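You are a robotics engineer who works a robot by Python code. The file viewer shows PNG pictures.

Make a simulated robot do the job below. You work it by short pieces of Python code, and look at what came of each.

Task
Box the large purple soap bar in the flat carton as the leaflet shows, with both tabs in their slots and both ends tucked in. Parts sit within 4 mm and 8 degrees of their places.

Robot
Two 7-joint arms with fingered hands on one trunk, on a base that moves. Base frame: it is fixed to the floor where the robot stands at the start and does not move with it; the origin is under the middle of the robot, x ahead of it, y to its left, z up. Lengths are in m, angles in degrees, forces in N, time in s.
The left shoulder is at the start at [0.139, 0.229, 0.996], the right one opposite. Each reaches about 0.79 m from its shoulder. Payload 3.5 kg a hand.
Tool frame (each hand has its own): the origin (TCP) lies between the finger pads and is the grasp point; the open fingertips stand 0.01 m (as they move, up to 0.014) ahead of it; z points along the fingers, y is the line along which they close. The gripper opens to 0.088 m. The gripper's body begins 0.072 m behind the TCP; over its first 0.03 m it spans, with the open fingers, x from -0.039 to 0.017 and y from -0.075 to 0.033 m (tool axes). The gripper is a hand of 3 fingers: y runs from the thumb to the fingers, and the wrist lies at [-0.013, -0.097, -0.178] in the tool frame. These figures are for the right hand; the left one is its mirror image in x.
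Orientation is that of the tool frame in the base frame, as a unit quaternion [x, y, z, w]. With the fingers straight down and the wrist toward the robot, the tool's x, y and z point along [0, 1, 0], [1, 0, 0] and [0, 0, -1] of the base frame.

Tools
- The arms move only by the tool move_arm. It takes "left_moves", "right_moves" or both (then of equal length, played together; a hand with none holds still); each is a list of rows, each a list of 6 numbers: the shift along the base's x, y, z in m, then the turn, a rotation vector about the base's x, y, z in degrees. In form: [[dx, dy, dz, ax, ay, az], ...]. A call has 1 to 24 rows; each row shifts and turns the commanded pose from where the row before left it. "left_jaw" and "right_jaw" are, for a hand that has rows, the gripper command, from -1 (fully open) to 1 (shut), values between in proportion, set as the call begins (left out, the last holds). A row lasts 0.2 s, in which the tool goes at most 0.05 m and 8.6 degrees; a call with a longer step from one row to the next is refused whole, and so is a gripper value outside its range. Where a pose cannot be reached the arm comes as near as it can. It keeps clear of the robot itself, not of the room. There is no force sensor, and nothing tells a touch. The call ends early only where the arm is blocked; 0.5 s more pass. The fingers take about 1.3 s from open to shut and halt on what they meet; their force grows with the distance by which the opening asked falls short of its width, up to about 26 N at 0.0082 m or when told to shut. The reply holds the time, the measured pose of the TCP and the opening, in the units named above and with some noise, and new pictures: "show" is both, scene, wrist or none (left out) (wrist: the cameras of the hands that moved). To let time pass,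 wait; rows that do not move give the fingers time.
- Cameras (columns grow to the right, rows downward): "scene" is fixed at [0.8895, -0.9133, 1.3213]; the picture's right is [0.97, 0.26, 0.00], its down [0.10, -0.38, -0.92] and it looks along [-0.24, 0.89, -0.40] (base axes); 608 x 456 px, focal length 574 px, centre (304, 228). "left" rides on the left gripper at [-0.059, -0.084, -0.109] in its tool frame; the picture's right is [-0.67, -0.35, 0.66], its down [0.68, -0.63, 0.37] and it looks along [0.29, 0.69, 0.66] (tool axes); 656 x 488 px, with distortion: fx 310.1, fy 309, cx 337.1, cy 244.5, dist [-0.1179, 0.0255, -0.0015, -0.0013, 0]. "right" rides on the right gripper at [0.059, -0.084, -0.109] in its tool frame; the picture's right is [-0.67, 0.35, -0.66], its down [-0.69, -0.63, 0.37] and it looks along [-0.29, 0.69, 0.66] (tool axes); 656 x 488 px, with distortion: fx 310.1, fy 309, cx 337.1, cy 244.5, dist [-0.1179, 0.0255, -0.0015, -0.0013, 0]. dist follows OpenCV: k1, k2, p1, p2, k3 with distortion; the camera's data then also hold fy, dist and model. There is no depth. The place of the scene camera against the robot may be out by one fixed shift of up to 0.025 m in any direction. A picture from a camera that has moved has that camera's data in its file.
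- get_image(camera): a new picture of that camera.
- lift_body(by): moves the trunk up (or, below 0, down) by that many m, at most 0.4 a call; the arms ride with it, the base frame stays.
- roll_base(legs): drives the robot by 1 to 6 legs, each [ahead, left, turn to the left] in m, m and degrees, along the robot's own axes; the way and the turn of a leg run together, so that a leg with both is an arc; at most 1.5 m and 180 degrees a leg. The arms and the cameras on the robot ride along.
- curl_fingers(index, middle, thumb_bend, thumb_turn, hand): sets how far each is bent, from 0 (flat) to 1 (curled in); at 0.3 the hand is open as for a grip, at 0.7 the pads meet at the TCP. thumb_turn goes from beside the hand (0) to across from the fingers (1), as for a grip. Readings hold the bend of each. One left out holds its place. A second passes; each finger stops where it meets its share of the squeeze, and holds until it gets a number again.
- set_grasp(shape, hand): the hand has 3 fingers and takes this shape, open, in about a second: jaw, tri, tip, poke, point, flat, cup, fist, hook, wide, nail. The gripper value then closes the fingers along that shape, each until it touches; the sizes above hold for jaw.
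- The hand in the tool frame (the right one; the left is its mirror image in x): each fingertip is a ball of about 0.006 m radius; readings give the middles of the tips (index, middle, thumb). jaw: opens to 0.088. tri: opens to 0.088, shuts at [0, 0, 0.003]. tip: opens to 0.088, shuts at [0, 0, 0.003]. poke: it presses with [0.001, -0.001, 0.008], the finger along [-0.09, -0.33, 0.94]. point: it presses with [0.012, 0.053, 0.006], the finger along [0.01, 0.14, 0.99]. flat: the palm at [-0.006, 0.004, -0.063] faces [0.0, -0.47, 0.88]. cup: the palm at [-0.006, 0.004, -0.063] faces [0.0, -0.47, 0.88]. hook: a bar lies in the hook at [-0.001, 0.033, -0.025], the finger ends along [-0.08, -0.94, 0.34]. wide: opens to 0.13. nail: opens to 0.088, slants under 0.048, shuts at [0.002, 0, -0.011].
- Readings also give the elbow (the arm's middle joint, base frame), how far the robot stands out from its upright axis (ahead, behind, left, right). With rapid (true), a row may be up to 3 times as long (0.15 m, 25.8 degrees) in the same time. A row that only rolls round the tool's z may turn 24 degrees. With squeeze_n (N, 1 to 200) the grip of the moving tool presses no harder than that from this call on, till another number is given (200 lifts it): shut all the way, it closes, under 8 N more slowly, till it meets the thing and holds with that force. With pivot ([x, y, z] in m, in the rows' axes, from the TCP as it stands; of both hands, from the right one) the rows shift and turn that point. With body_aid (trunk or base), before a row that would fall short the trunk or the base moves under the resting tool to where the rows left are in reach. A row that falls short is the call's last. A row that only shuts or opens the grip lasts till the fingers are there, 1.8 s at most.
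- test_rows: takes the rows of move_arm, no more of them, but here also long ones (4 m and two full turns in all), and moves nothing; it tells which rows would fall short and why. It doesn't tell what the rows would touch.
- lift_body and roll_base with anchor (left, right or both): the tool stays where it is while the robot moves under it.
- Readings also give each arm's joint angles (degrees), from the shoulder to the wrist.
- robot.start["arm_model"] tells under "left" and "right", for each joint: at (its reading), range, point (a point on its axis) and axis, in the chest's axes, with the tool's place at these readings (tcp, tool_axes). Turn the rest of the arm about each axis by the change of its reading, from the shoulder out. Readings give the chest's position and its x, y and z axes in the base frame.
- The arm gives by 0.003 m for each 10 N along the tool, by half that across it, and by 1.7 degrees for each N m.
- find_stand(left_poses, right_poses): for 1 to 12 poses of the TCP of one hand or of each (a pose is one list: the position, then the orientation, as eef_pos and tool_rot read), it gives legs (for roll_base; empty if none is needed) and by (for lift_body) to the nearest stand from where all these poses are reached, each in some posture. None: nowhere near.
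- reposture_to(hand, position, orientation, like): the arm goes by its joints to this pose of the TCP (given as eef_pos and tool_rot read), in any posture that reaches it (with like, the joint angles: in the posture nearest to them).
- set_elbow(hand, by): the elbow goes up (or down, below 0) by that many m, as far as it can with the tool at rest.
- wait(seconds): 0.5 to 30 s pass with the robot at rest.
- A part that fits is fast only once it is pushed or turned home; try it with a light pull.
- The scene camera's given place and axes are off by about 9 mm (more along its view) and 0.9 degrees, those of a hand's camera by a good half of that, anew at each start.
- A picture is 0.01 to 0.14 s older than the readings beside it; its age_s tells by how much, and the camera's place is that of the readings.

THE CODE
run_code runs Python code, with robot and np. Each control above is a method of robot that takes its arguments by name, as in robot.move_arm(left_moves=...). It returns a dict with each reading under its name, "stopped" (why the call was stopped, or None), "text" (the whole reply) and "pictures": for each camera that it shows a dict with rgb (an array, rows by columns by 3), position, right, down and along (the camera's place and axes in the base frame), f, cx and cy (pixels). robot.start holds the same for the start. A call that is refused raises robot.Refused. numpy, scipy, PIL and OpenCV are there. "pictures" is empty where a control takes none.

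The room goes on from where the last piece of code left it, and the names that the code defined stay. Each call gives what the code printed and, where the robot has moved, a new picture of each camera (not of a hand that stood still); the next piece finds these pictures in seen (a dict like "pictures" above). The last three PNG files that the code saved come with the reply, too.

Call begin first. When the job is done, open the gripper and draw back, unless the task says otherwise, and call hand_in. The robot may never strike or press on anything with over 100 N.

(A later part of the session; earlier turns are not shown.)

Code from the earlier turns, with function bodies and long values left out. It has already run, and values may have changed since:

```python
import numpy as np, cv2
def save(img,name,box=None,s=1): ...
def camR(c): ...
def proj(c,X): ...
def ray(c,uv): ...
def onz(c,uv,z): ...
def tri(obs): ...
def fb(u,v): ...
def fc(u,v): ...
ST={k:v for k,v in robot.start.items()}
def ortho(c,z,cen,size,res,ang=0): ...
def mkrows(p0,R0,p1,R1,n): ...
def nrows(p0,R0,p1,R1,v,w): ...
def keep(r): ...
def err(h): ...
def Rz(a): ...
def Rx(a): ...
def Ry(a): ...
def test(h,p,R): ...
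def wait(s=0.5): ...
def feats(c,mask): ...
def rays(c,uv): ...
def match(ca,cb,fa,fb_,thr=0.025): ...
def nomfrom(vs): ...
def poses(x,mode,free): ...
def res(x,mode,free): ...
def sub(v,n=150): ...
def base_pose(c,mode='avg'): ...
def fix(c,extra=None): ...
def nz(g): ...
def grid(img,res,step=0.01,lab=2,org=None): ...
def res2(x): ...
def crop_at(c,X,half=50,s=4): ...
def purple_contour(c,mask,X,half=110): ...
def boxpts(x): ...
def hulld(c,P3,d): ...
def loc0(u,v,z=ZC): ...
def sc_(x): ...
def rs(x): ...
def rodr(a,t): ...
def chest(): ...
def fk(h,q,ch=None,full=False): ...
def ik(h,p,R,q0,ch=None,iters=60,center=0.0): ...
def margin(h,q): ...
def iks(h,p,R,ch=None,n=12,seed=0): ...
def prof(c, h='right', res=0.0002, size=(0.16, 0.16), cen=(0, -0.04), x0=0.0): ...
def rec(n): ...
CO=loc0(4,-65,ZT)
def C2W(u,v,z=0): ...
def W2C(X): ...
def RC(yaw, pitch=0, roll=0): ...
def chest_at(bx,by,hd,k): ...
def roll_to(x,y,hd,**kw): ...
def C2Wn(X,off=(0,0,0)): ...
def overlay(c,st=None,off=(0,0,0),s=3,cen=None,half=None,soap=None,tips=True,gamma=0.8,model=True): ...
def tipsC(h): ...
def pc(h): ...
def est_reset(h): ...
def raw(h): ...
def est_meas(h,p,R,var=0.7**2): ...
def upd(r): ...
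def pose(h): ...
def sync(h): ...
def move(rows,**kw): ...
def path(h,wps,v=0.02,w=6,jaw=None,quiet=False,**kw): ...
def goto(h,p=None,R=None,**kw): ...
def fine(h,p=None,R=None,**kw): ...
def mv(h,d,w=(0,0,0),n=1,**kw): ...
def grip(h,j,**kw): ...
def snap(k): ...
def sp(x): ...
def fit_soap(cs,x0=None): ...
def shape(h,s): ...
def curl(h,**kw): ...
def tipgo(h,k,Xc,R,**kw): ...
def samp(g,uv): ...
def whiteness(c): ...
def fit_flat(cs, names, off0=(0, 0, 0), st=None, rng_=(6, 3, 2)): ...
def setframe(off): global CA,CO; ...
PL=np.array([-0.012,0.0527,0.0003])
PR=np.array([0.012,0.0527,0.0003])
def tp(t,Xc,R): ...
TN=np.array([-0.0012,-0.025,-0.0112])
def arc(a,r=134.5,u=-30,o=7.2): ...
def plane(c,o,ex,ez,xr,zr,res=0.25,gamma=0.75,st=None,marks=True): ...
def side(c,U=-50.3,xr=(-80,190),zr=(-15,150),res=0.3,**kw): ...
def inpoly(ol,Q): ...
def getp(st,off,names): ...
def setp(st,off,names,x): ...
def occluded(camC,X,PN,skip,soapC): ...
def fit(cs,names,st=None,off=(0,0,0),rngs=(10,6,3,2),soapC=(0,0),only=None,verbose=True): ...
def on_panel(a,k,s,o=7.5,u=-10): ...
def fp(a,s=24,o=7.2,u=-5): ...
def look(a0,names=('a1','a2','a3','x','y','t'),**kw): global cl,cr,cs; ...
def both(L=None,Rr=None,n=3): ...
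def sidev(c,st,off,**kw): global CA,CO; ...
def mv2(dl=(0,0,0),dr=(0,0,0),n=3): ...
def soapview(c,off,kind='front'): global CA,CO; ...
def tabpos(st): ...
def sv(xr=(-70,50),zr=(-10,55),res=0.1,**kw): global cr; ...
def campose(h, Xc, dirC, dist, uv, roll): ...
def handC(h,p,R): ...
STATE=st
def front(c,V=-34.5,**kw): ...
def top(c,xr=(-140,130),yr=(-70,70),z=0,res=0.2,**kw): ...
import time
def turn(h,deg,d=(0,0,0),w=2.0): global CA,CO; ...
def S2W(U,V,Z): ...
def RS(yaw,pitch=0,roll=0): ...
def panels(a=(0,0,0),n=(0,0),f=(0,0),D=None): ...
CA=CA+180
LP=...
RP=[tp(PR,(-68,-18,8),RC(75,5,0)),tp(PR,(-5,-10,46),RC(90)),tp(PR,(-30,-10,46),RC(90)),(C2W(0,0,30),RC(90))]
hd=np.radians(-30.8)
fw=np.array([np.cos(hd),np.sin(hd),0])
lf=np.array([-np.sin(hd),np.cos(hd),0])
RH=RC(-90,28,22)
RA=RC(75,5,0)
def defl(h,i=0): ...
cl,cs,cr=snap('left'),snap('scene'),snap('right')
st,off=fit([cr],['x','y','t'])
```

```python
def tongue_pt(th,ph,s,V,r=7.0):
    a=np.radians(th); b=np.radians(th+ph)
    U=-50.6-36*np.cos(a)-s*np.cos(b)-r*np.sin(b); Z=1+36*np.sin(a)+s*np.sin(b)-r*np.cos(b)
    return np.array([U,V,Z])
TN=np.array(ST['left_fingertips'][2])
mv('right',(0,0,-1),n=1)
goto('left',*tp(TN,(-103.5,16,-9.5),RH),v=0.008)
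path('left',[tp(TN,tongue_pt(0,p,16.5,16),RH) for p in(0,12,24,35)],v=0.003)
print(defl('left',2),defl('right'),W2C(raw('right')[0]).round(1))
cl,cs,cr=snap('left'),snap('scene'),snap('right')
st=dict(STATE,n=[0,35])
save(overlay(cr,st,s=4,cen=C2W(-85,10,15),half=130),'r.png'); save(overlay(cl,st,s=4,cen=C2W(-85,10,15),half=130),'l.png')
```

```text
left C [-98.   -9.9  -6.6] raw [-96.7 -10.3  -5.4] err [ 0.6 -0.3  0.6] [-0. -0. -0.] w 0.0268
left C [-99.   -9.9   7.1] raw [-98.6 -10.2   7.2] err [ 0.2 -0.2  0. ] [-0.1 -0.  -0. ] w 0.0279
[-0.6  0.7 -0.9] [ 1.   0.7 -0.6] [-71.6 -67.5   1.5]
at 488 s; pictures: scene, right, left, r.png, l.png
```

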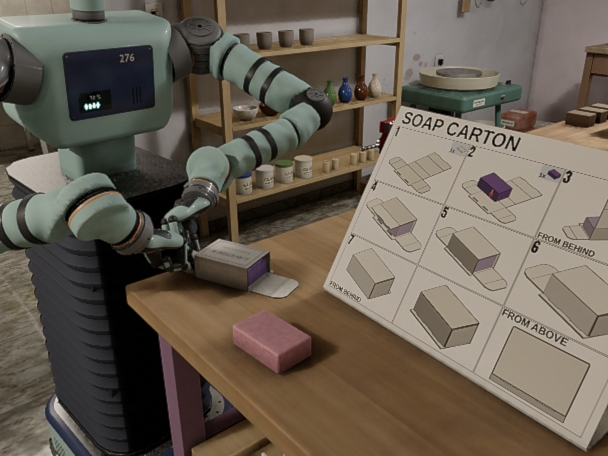

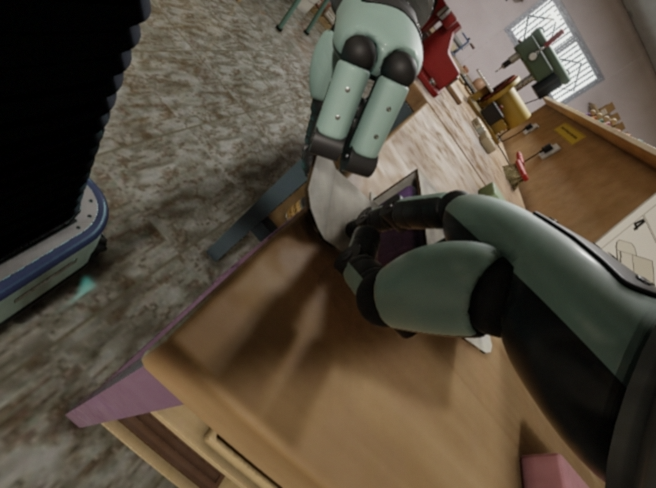

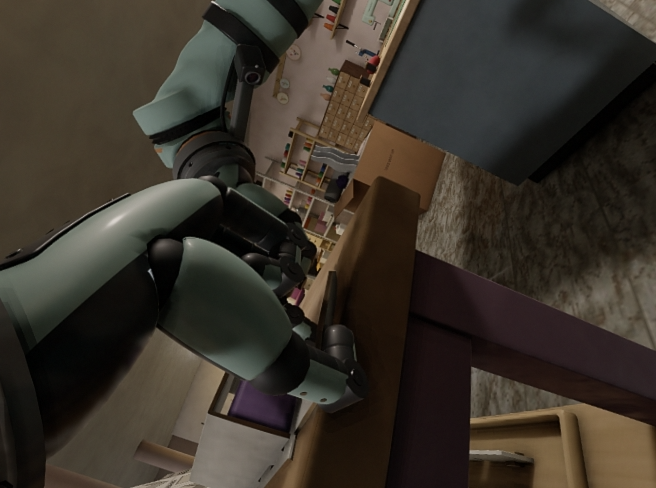

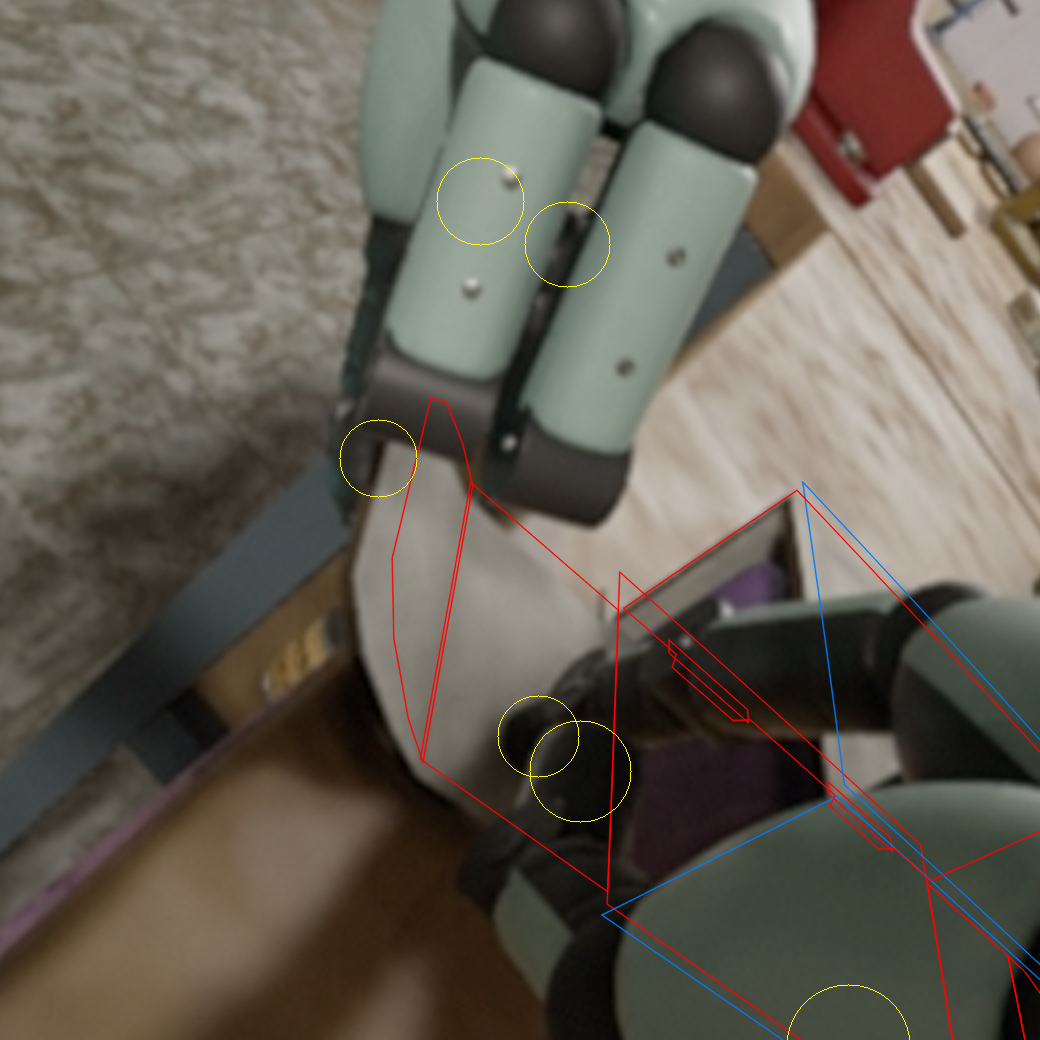

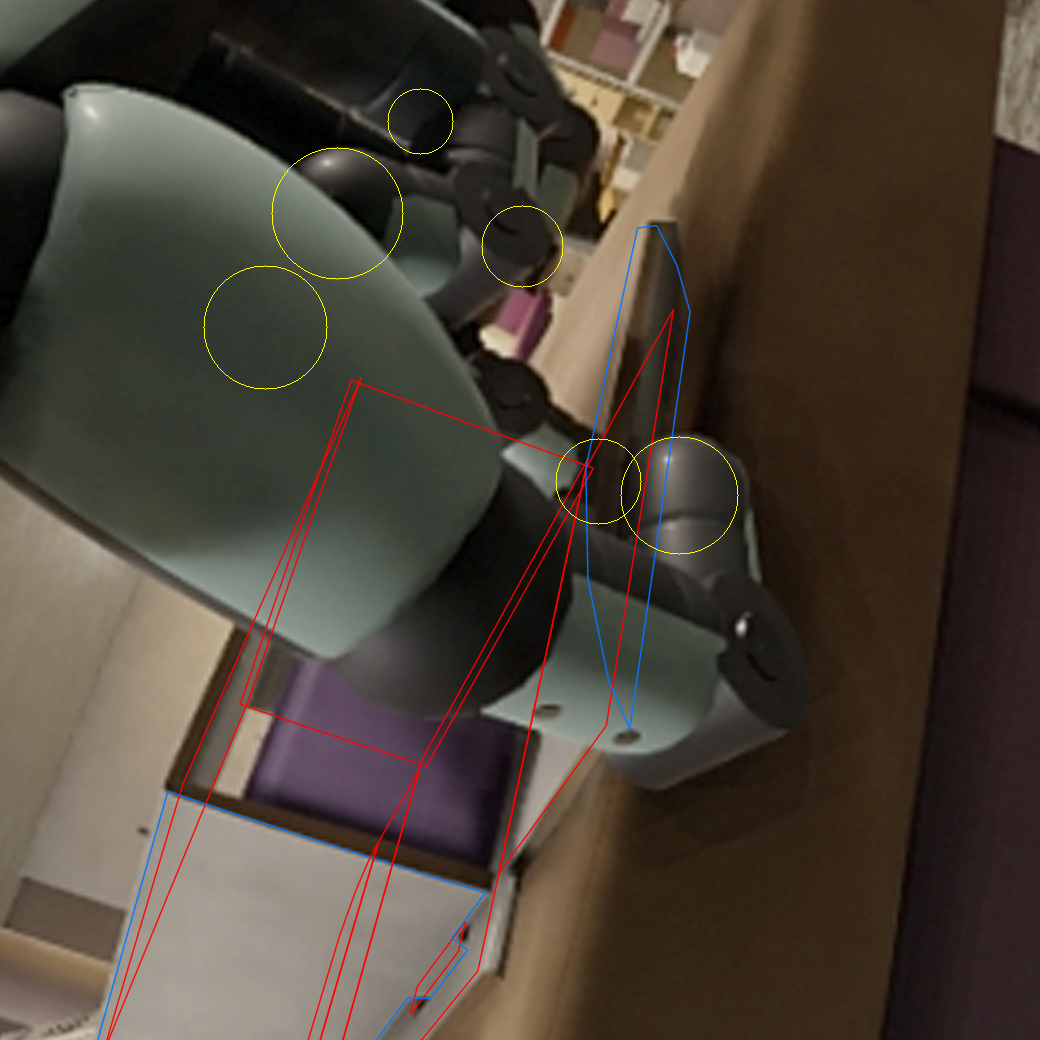

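```python
path('left',[tp(TN,tongue_pt(0,p,16.5,16.5),RH) for p in(48,60,74)],v=0.003)
print(defl('left',2),defl('right'),W2C(raw('right')[0]).round(1))
cl,cs,cr=snap('left'),snap('scene'),snap('right')
st=dict(STATE,n=[0,62])
save(overlay(cr,st,s=4,cen=C2W(-85,10,15),half=130),'r.png'); save(overlay(cl,st,s=4,cen=C2W(-85,10,15),half=130),'l.png')
```

```text
left C [-92.7  -9.3  17.5] raw [-91.7  -9.8  18.2] err [ 0.3 -0.2  0.2] [-0. -0. -0.] w 0.0278
[-1.3  0.9 -1. ] [ 1.   0.7 -0.6] [-71.5 -67.7   1.3]
at 490 s; pictures: scene, left, r.png, l.png
```

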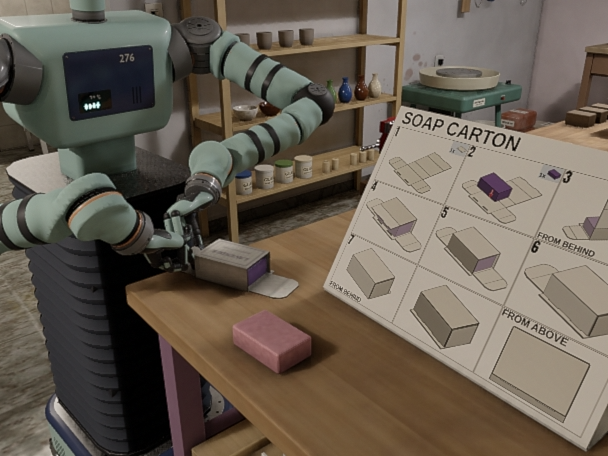

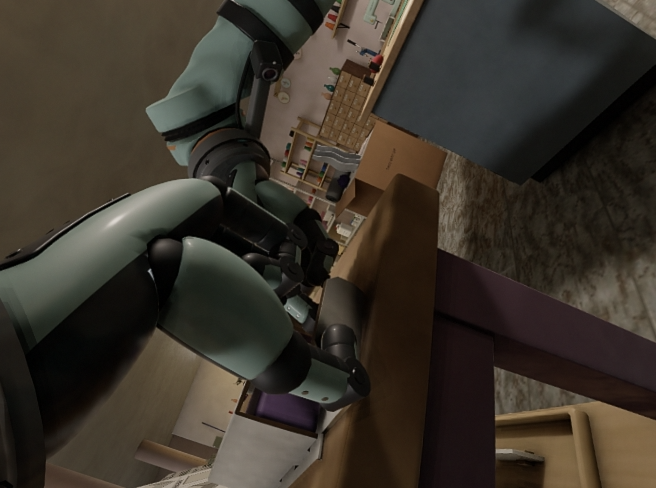

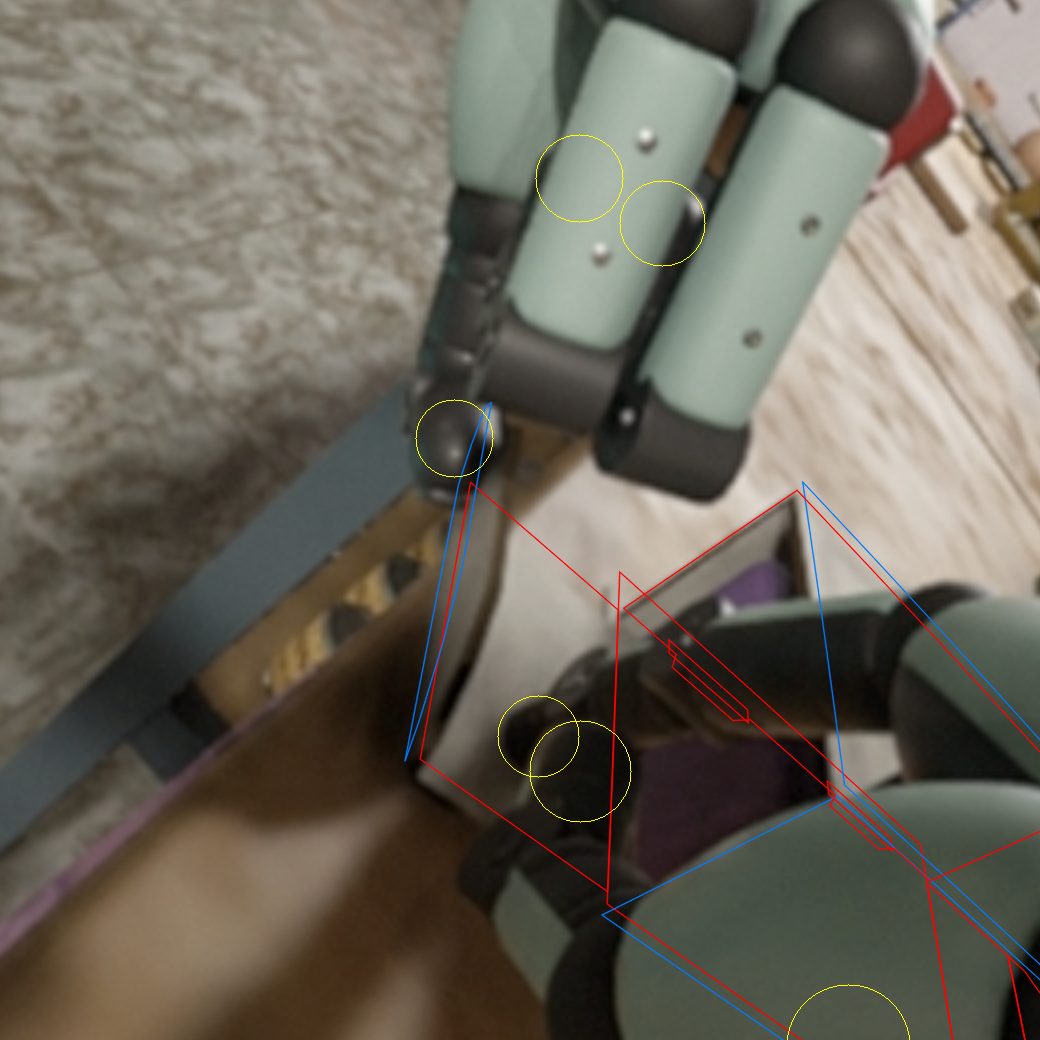

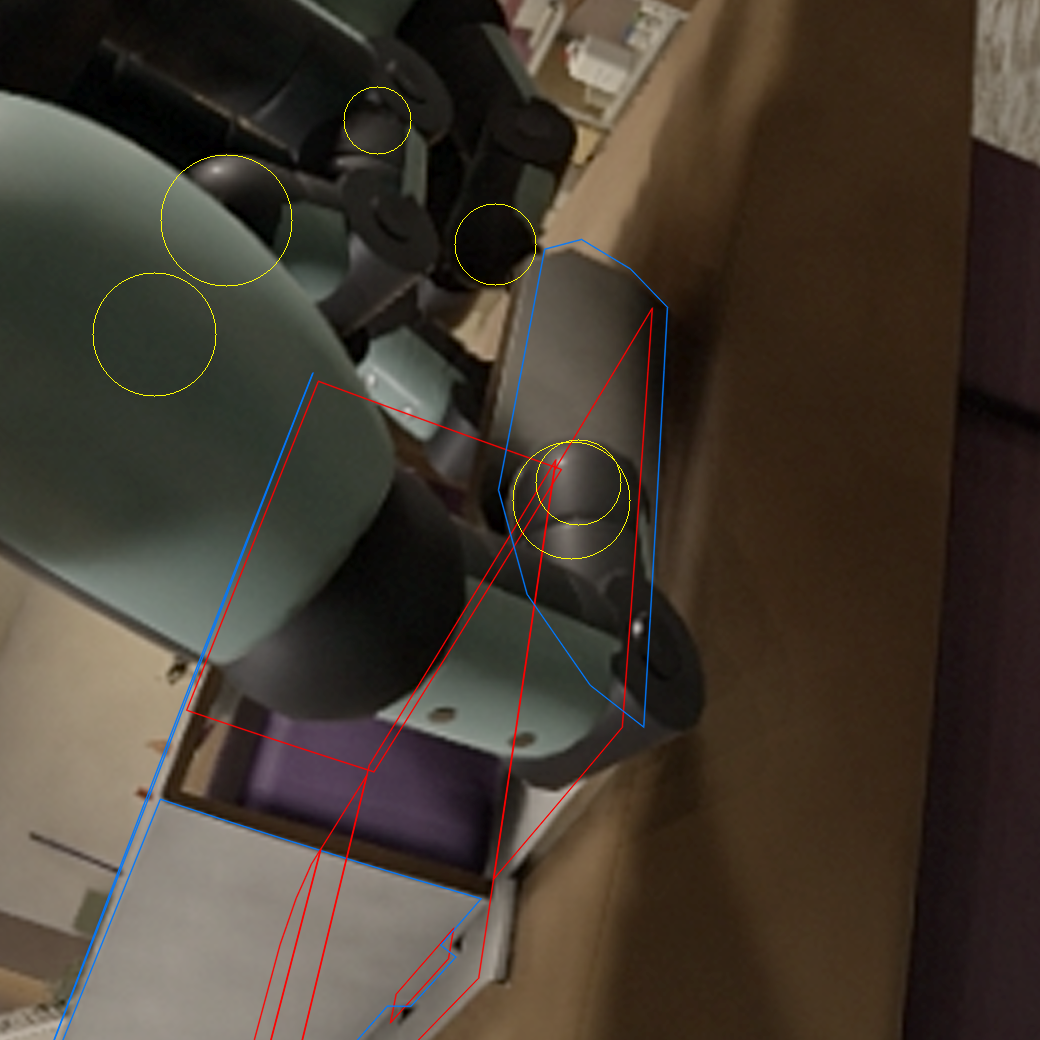

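```python
path('left',[tp(TN,(-105,17,6),RH),tp(TN,(-113,20,1),RH),tp(TN,(-125,70,10),RH),tp(TN,(-130,90,40),RH)],v=0.008)
shape('left','point')
RL=RC(-90,0,25)
fine('left',*tp(PL,(-125,25,25),RL),v=0.012,w=4)
cl,cs,cr=snap('left'),snap('scene'),snap('right')
st,off=fit([cl,cr],['n2','x','y','t'],dict(STATE,n=[0,42]))
save(overlay(cr,st,off,s=4,cen=C2W(-85,10,15),half=130),'r.png'); save(overlay(cl,st,off,s=4,cen=C2W(-85,10,15),half=130),'l.png')
print(np.round(ST['left_joint angles']))
```

```text
left C [-124.1   63.5   42.3] raw [-123.5   63.1   42.3] err [ 0.8 -1.  -0. ] [0.3 0.  0.3] w 0.0272
left C [-114.1   77.9   30.7] raw [-113.9   78.5   31.7] err [0.2 0.2 0.4] [-0.  0.  0.] w 0.0
{'n2': (39.4, 0.8), 'x': (-1.1, 0.3), 'y': (-0.5, 0.2), 't': (-0.6, 0.2)} n 273 res 0.39
[ 89.  42. -94. 128.  47. -68.  64.]
at 498 s; pictures: scene, right, left, r.png, l.png
```

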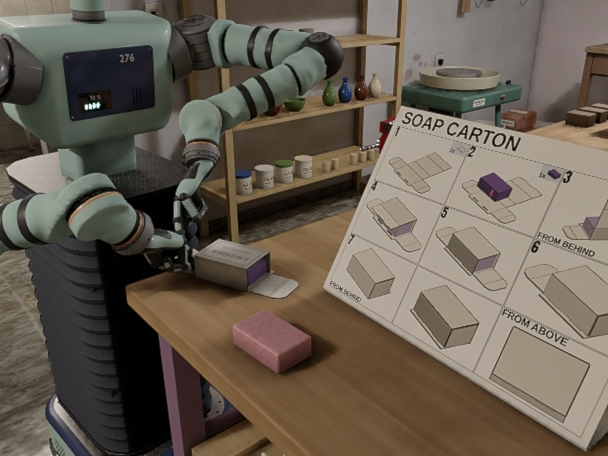

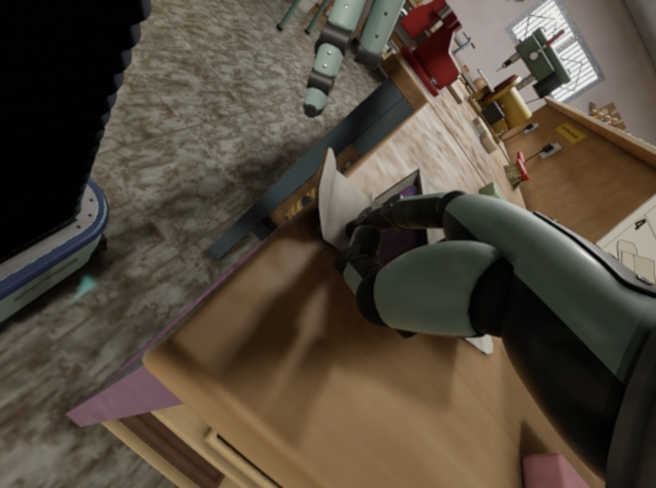

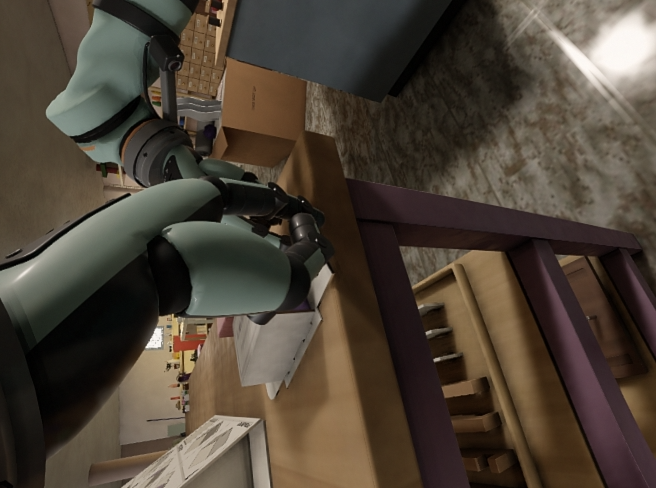

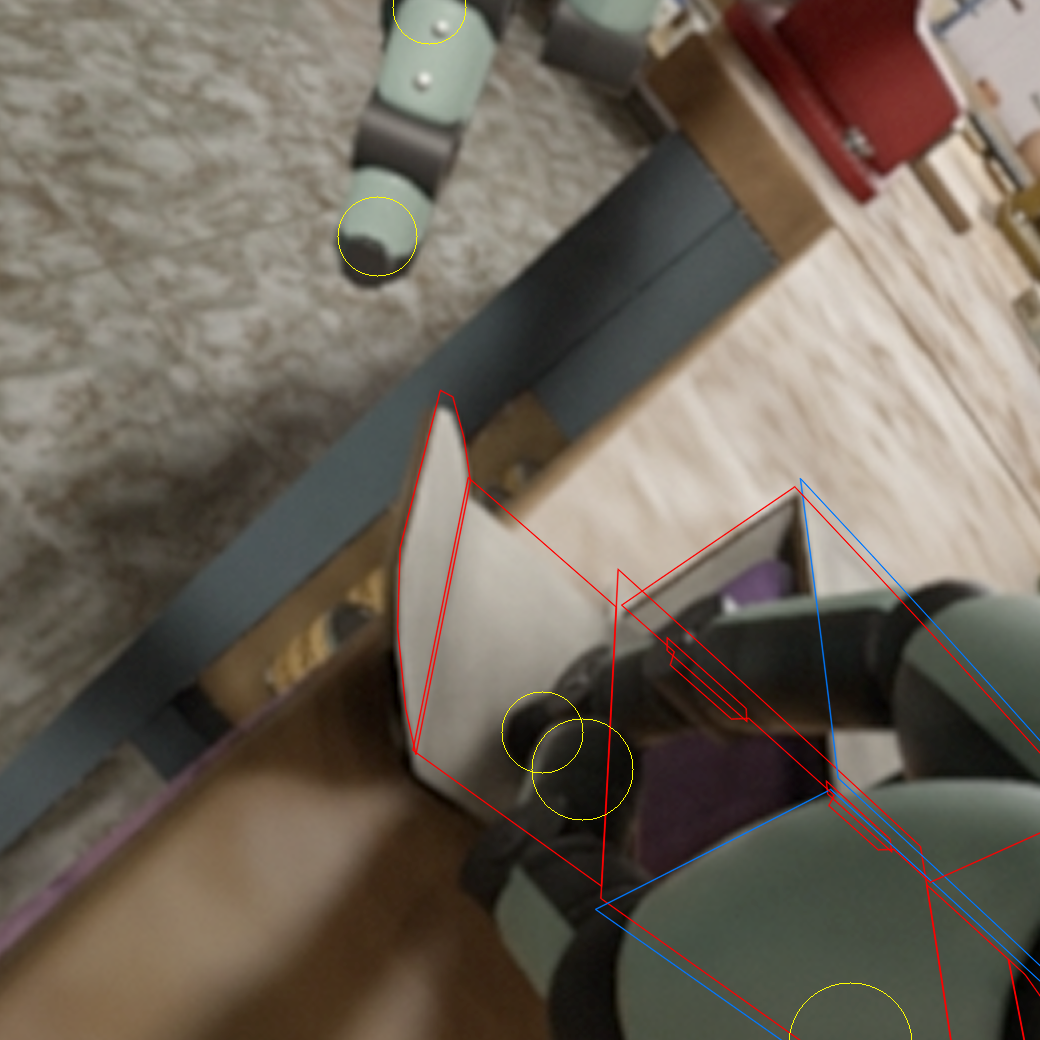

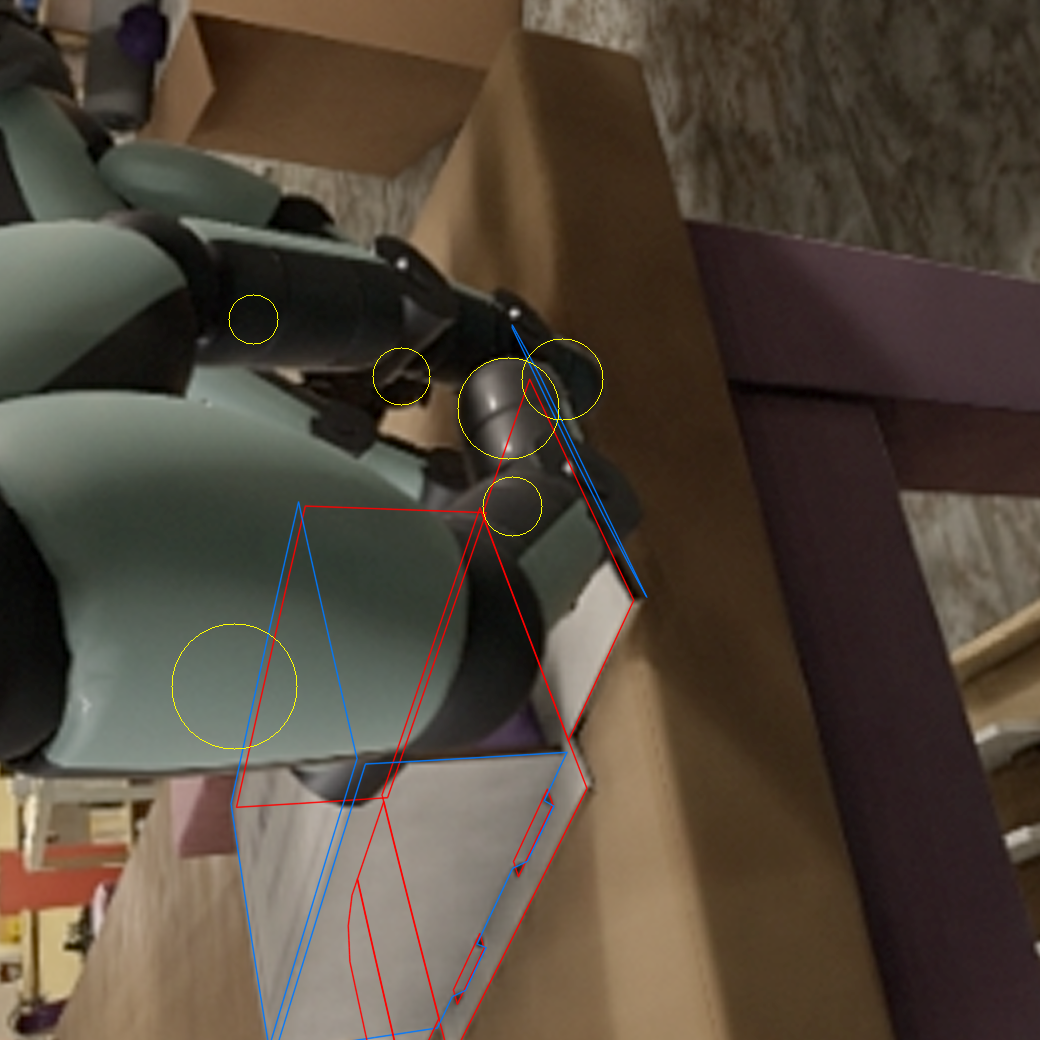

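```python
mv('right',(0,0,8),n=3); wait(0.5); snap('right')
cr=snap('right'); st,off=fit([cr],['n2','x','y','t'],dict(STATE,n=[0,40]))
goto('right',*tp(PR,(-66,-18,11),RA),v=0.004)
cr=snap('right'); st,off=fit([cr],['n2','x','y','t'],dict(STATE,n=[0,40]))
print(W2C(raw('right')[0]).round(1),pc('right'))
mv('right',(0,0,-7),n=4); print(defl('right'),W2C(raw('right')[0]).round(1),pc('right'))
path('left',[tp(PL,x,RL) for x in[(-118,3,13),(-110,2,11)]],v=0.005)
path('left',[tp(PL,x,RL) for x in[(-103,2,12),(-97,2,14.5),(-92,2,16)]],v=0.0025)
print(defl('left'),defl('right'))
cl,cs,cr=snap('left'),snap('scene'),snap('right')
st,off=fit([cl,cr],['n2','n1','x','y','t'],dict(STATE,n=[0,90]))
save(overlay(cr,st,off,s=4,cen=C2W(-85,10,15),half=130),'r.png'); save(overlay(cl,st,off,s=4,cen=C2W(-85,10,15),half=130),'l.png')
```

```text
{'n2': (36.7, 0.7), 'x': (1.6, 0.3), 'y': (0.2, 0.3), 't': (-1.0, 0.2)} n 119 res 0.33
right C [-67.9 -71.7   6.5] raw [-67.6 -70.9   5.3] err [ 0.1  0.1 -0.2] [ 0. -0.  0.] w 0.0806
{'n2': (38.2, 0.8), 'x': (1.1, 0.3), 'y': (-1.3, 0.3), 't': (-0.6, 0.2)} n 106 res 0.33
[-67.6 -70.9   5.3] [-68.  -71.8   6.4]
[1.1 1.1 1.2] [-67.3 -72.3   1. ] [-67.9 -71.9  -0.4]
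left C [-99.6  54.6  16.3] raw [-100.6   54.3   16. ] err [-0.4 -0.  -0.1] [0.  0.1 0. ] w 0.0
left C [-81.7  54.7  21. ] raw [-83.1  54.8  20. ] err [-0.5  0.1 -0.4] [-0.   0.1 -0.1] w 0.0
[1.2 0.1 0.8] [-0.4  0.2  1.6]
{'n2': (80.1, 1.5), 'n1': (-0.7, 0.5), 'x': (1.6, 0.3), 'y': (-0.9, 0.1), 't': (-0.2, 0.1)} n 222 res 0.33
at 506 s; pictures: scene, right, left, r.png, l.png
```

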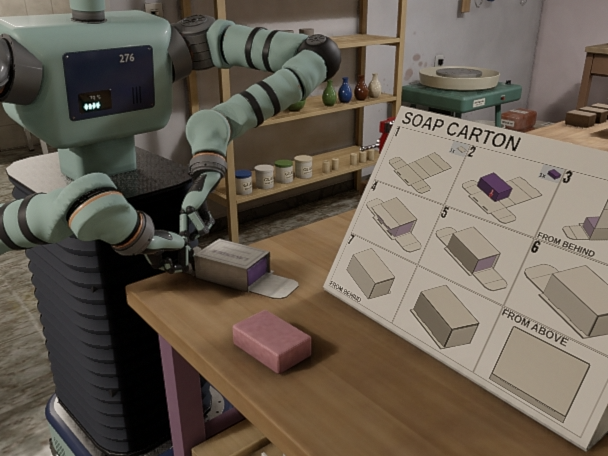

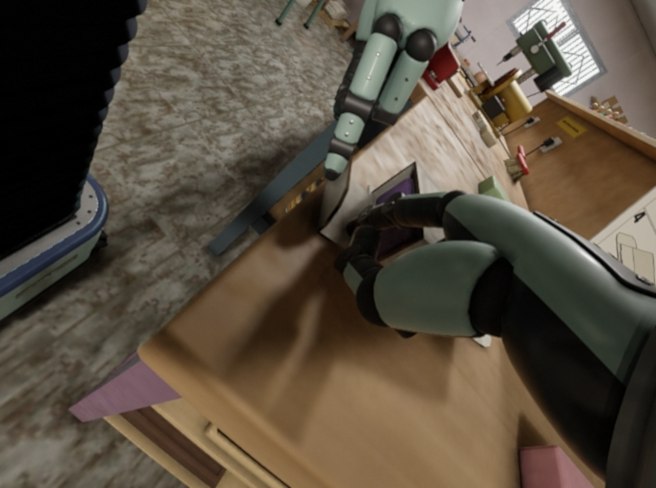

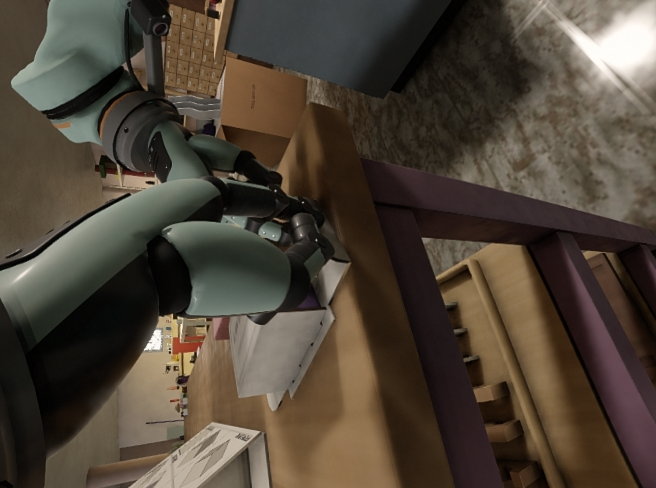

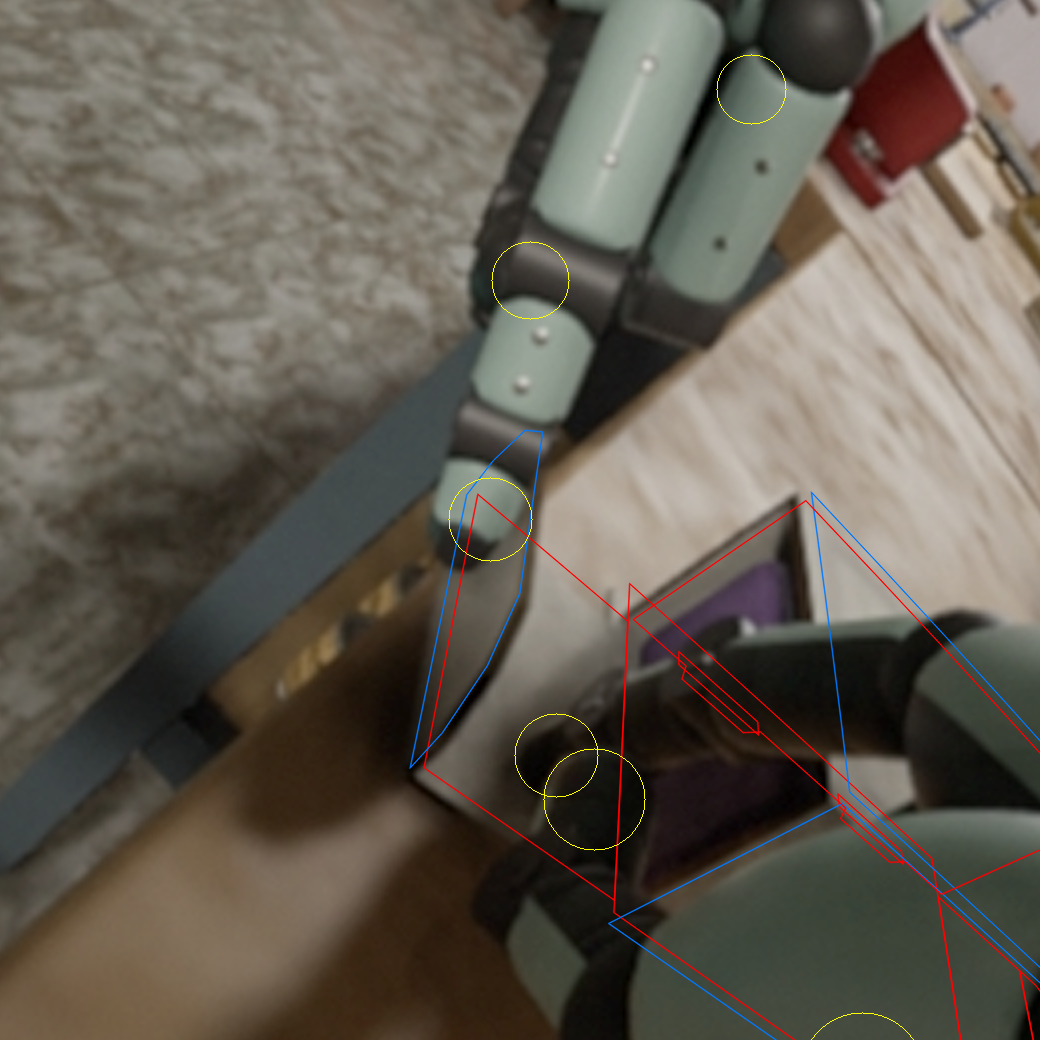

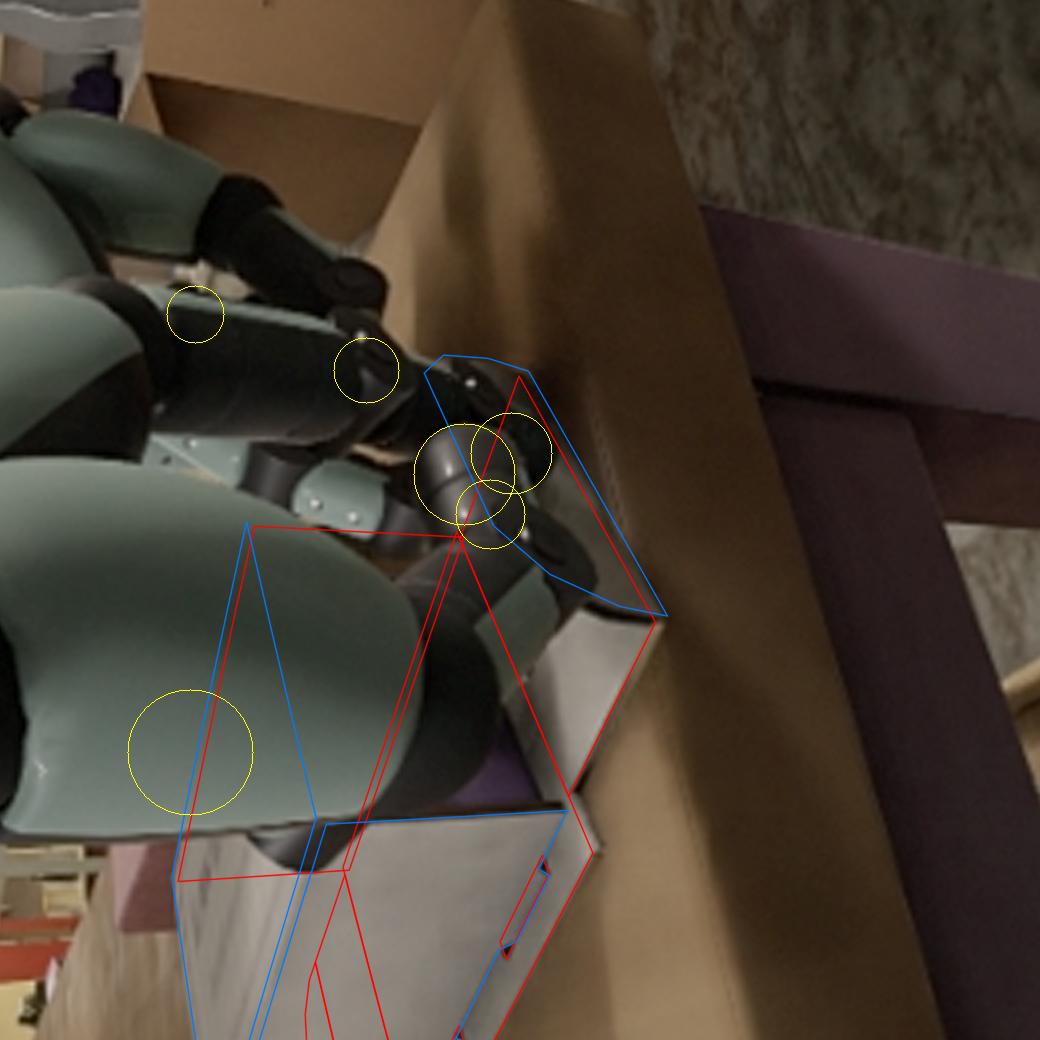

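```python
def prof(c,st,off=(0,0,0),V=-31.3,xr=(-125,-35),zr=(-10,62),res=0.1,**kw):
    global CO,CA
    keep_=(CO,CA); setframe(off)
    try: return plane(c,(0,V,0),(1,0,0),(0,0,1),xr,zr,res,st=st,**kw)
    finally: CO,CA=keep_
def meas(n0,names=('n2','x','y','t'),cams=('right','left'),half=100,s=5,cen=(-80,0,20)):
    global cl,cr,cs
    out={}
    for k in cams:
        c=snap(k); st,off=fit([c],list(names),dict(STATE,n=list(n0))); out[k]=(c,st,off)
        save(overlay(c,st,off,s=s,cen=C2W(*cen),half=half,gamma=0.65),k[0]+'.png')
    return out
mv('left',(5,0,0.8),n=4); print(tipsC('left')[0].round(1),defl('left'),defl('right'))
M=meas([0,102]); c,st,off=M['right']; save(prof(c,st,off,gamma=0.6),'p.png')
```

```text
[-88.2   2.5  16.7] [-0.2  0.6  0.1] [0.  0.1 0.4]
{'n2': (111.6, 1.7), 'x': (-3.7, 0.4), 'y': (-4.4, 0.3), 't': (-0.2, 0.2)} n 70 res 0.29
{'n2': (125.2, 3.1), 'x': (1.6, 0.5), 'y': (-0.2, 0.1), 't': (-0.3, 0.2)} n 195 res 0.29
at 507 s; pictures: scene, right, left, r.png, l.png, p.png
```

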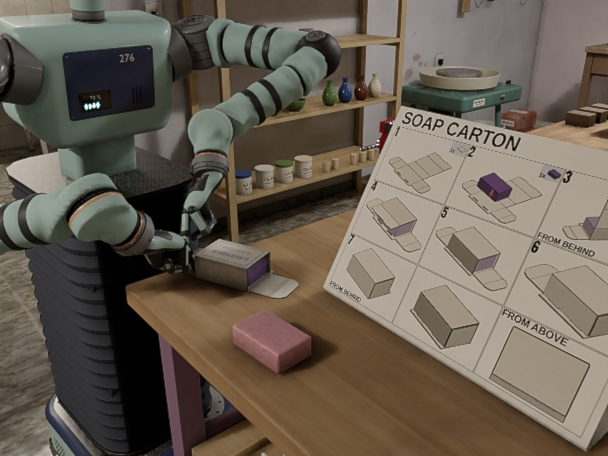

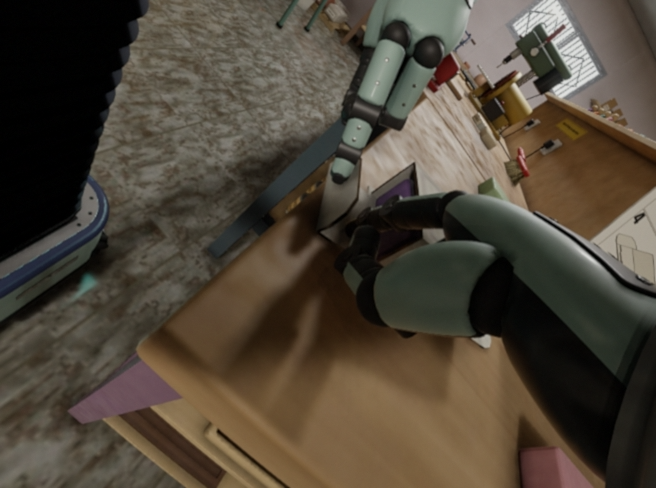

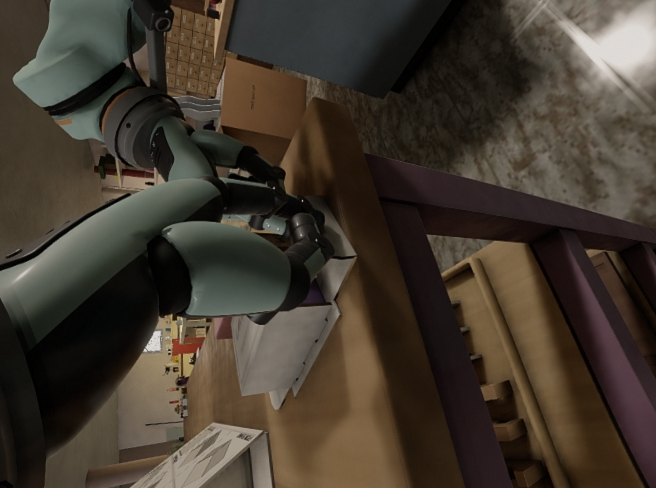

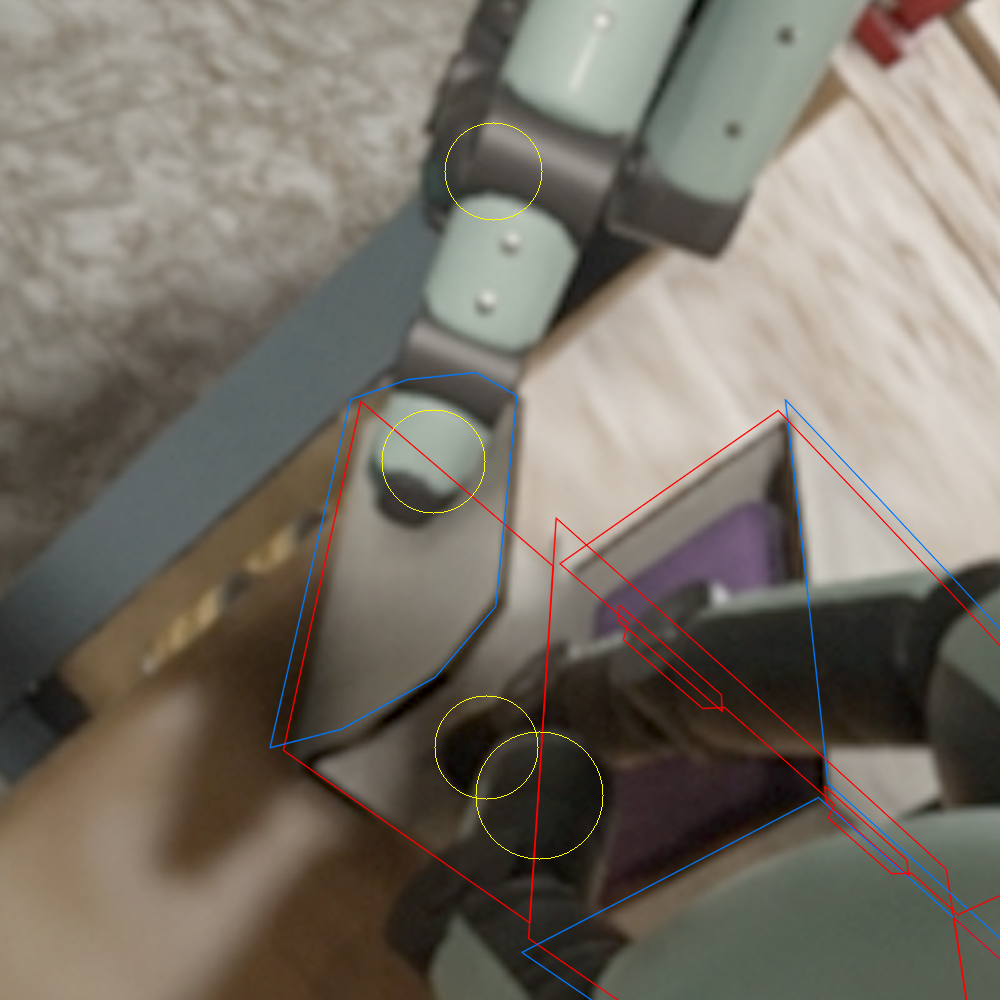

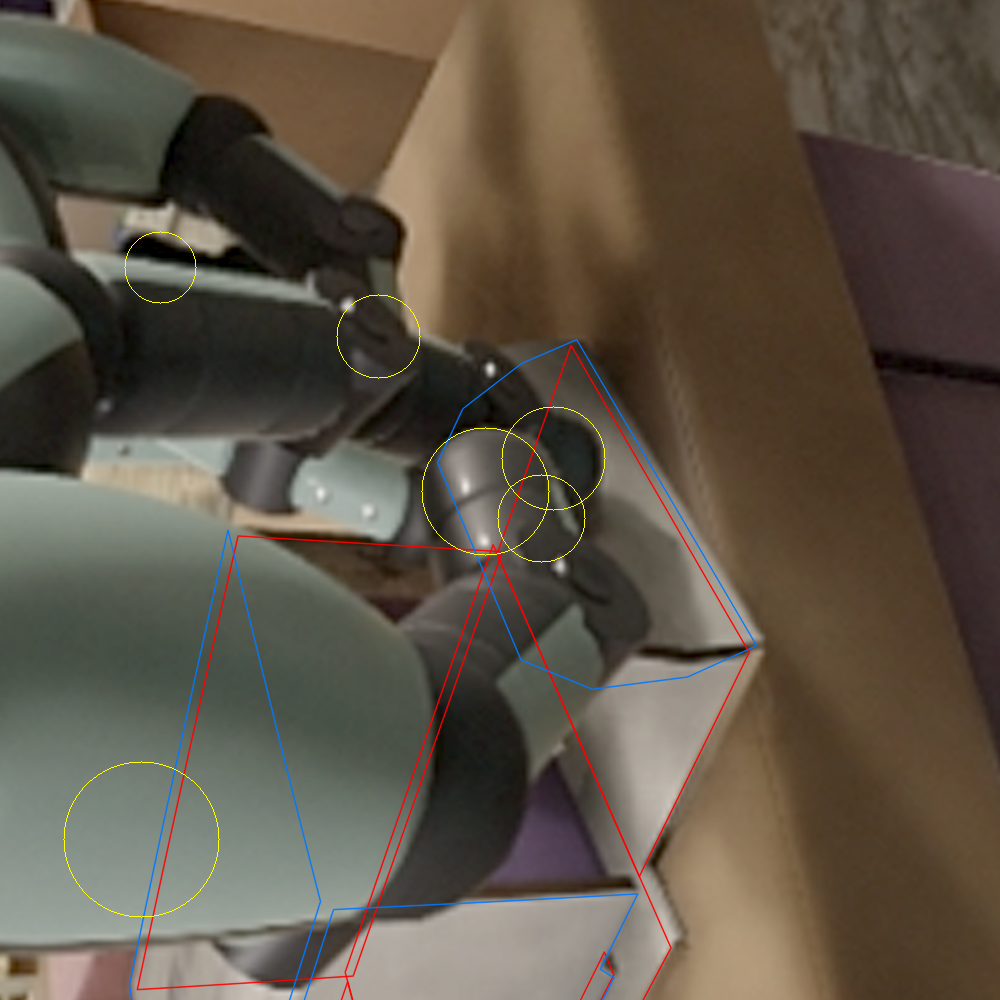

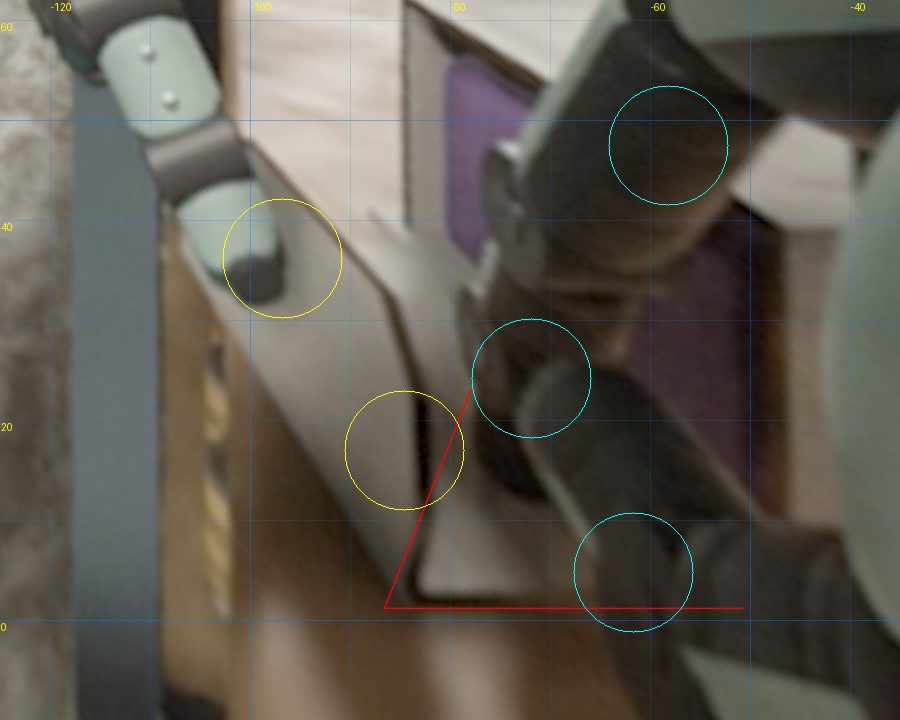

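```python
from scipy.ndimage import map_coordinates
from scipy.optimize import differential_evolution
def cutedges(st,camC,step=1.0,sleeve=True,end='n'):
    X=[];Dd=[];W=[];PN=panels(**st); J=[]
    for j,(nm,o,e,t,nn,ol) in enumerate(PN):
        if nm not in ((end+'1',end+'2')+(('back','top','front') if sleeve else ())): continue
        O=np.array(ol); cen=O.mean(0)
        for i in range(len(O)):
            a,b=O[i],O[(i+1)%len(O)]; L_=np.linalg.norm(b-a); d=(b-a)/L_; n=np.array([d[1],-d[0]]); n*=np.sign(n@(a-cen))
            if abs(a[0])<1e-6 and abs(b[0])<1e-6: continue
            if nm!=end+'2' and abs(n[0])>0.3: continue
            n3=n[0]*e+n[1]*t
            if nm in('back','top','front') and n3[0]*(1 if end=='f' else -1)<0.9: continue
            s_=np.arange(0.8,L_-0.3,step); q=a+s_[:,None]*d; P_=o+q[:,:1]*e+q[:,1:]*t
            v=camC-P_; v/=np.linalg.norm(v,axis=1)[:,None]
            X.append(P_); Dd.append(np.tile(d[0]*e+d[1]*t,(len(s_),1))); W.append(np.clip((v@n3)*2.5,0,1)); J+= [j]*len(s_)
    return np.vstack(X),np.vstack(Dd),np.concatenate(W),np.array(J),PN
def fitd(c,n0,rn=(8,15),rxy=4,end='n',seed=0,verbose=True,sleeve=True):
    g=np.log(cv2.GaussianBlur(c['rgb'].astype(np.float32)[...,1:].mean(2),(0,0),0.5)+25)
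    camC=W2C(c['position']); st0=dict(STATE,**{end:list(n0)})
    X,D_,W,J,PN=cutedges(st0,camC,end=end,sleeve=sleeve); vis=np.ones(len(X),bool)
    for j in set(J): vis[J==j]=~occluded(camC,X[J==j],PN,j,(0,0))
    def sc(x):
        X,D_,W,J,PN=cutedges(dict(STATE,**{end:list(x[:2])}),camC,end=end,sleeve=sleeve); off=(x[2],x[3],0)
        uv=proj(c,C2Wn(X,off)); dt=proj(c,C2Wn(X+0.5*D_,off))-uv; N=np.c_[dt[:,1],-dt[:,0]]; N/=np.linalg.norm(N,axis=1)[:,None]+1e-9
        dd=1.0+1.0*c['f']/np.linalg.norm(camC-X,axis=1)[:,None]*0.8
        I=[map_coordinates(g,(uv+k*dd*N)[:,::-1].T,order=1,mode='nearest') for k in(-1,0,1)]
        R=np.minimum(I[0],I[2])-I[1]+0.25*np.abs(I[0]-I[2])
        return -(np.clip(R,-0.05,0.35)*W*vis).sum()
    b=[(n0[0]-rn[0]-1e-3,n0[0]+rn[0]+1e-3),(n0[1]-rn[1]-1e-3,n0[1]+rn[1]+1e-3),(-rxy,rxy),(-rxy,rxy)]
    r=differential_evolution(sc,b,popsize=14,maxiter=35,tol=1e-3,seed=seed,polish=False)
    if verbose: print(c['cam'],'wall %.1f tongue %.1f off %.1f %.1f score %.1f'%(*r.x,-r.fun))
    return dict(STATE,**{end:list(r.x[:2])}),(r.x[2],r.x[3],0)
def ovd(c,st,off,s=5,cen=(-75,0,20),half=90,end='n',gamma=0.6):
    im=overlay(c,st,off,s=s,model=False,gamma=gamma,tips=True)
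    X,D_,W,J,PN=cutedges(st,W2C(c['position']),step=2.0,end=end)
    for u,w in zip((proj(c,C2Wn(X,off))+.5)*s-.5,W): cv2.circle(im,(int(u[0]),int(u[1])),2 if w>0.2 else 1,(255,0,0) if w>0.2 else (0,100,255),-1)
    uv=proj(c,C2W(*cen))[0]*s; x0=int(np.clip(uv[0]-half*s,0,im.shape[1]-2*half*s)); y0=int(np.clip(uv[1]-half*s,0,im.shape[0]-2*half*s))
    return im[y0:y0+2*half*s,x0:x0+2*half*s]
t0=time.time(); ims=[]
for k in('right','left'):
    c=M[k][0]; st,off=fitd(c,[1,102],rn=(3,15)); ims.append(ovd(c,st,off,half=70))
print(time.time()-t0); save(np.hstack(ims),'d.png')
```

```text
right wall -0.7 tongue 109.8 off -3.0 -4.0 score 27.5
left wall -0.0 tongue 95.5 off 2.1 -0.2 score 18.9
19.030678033828735
at 507 s; pictures: d.png
```

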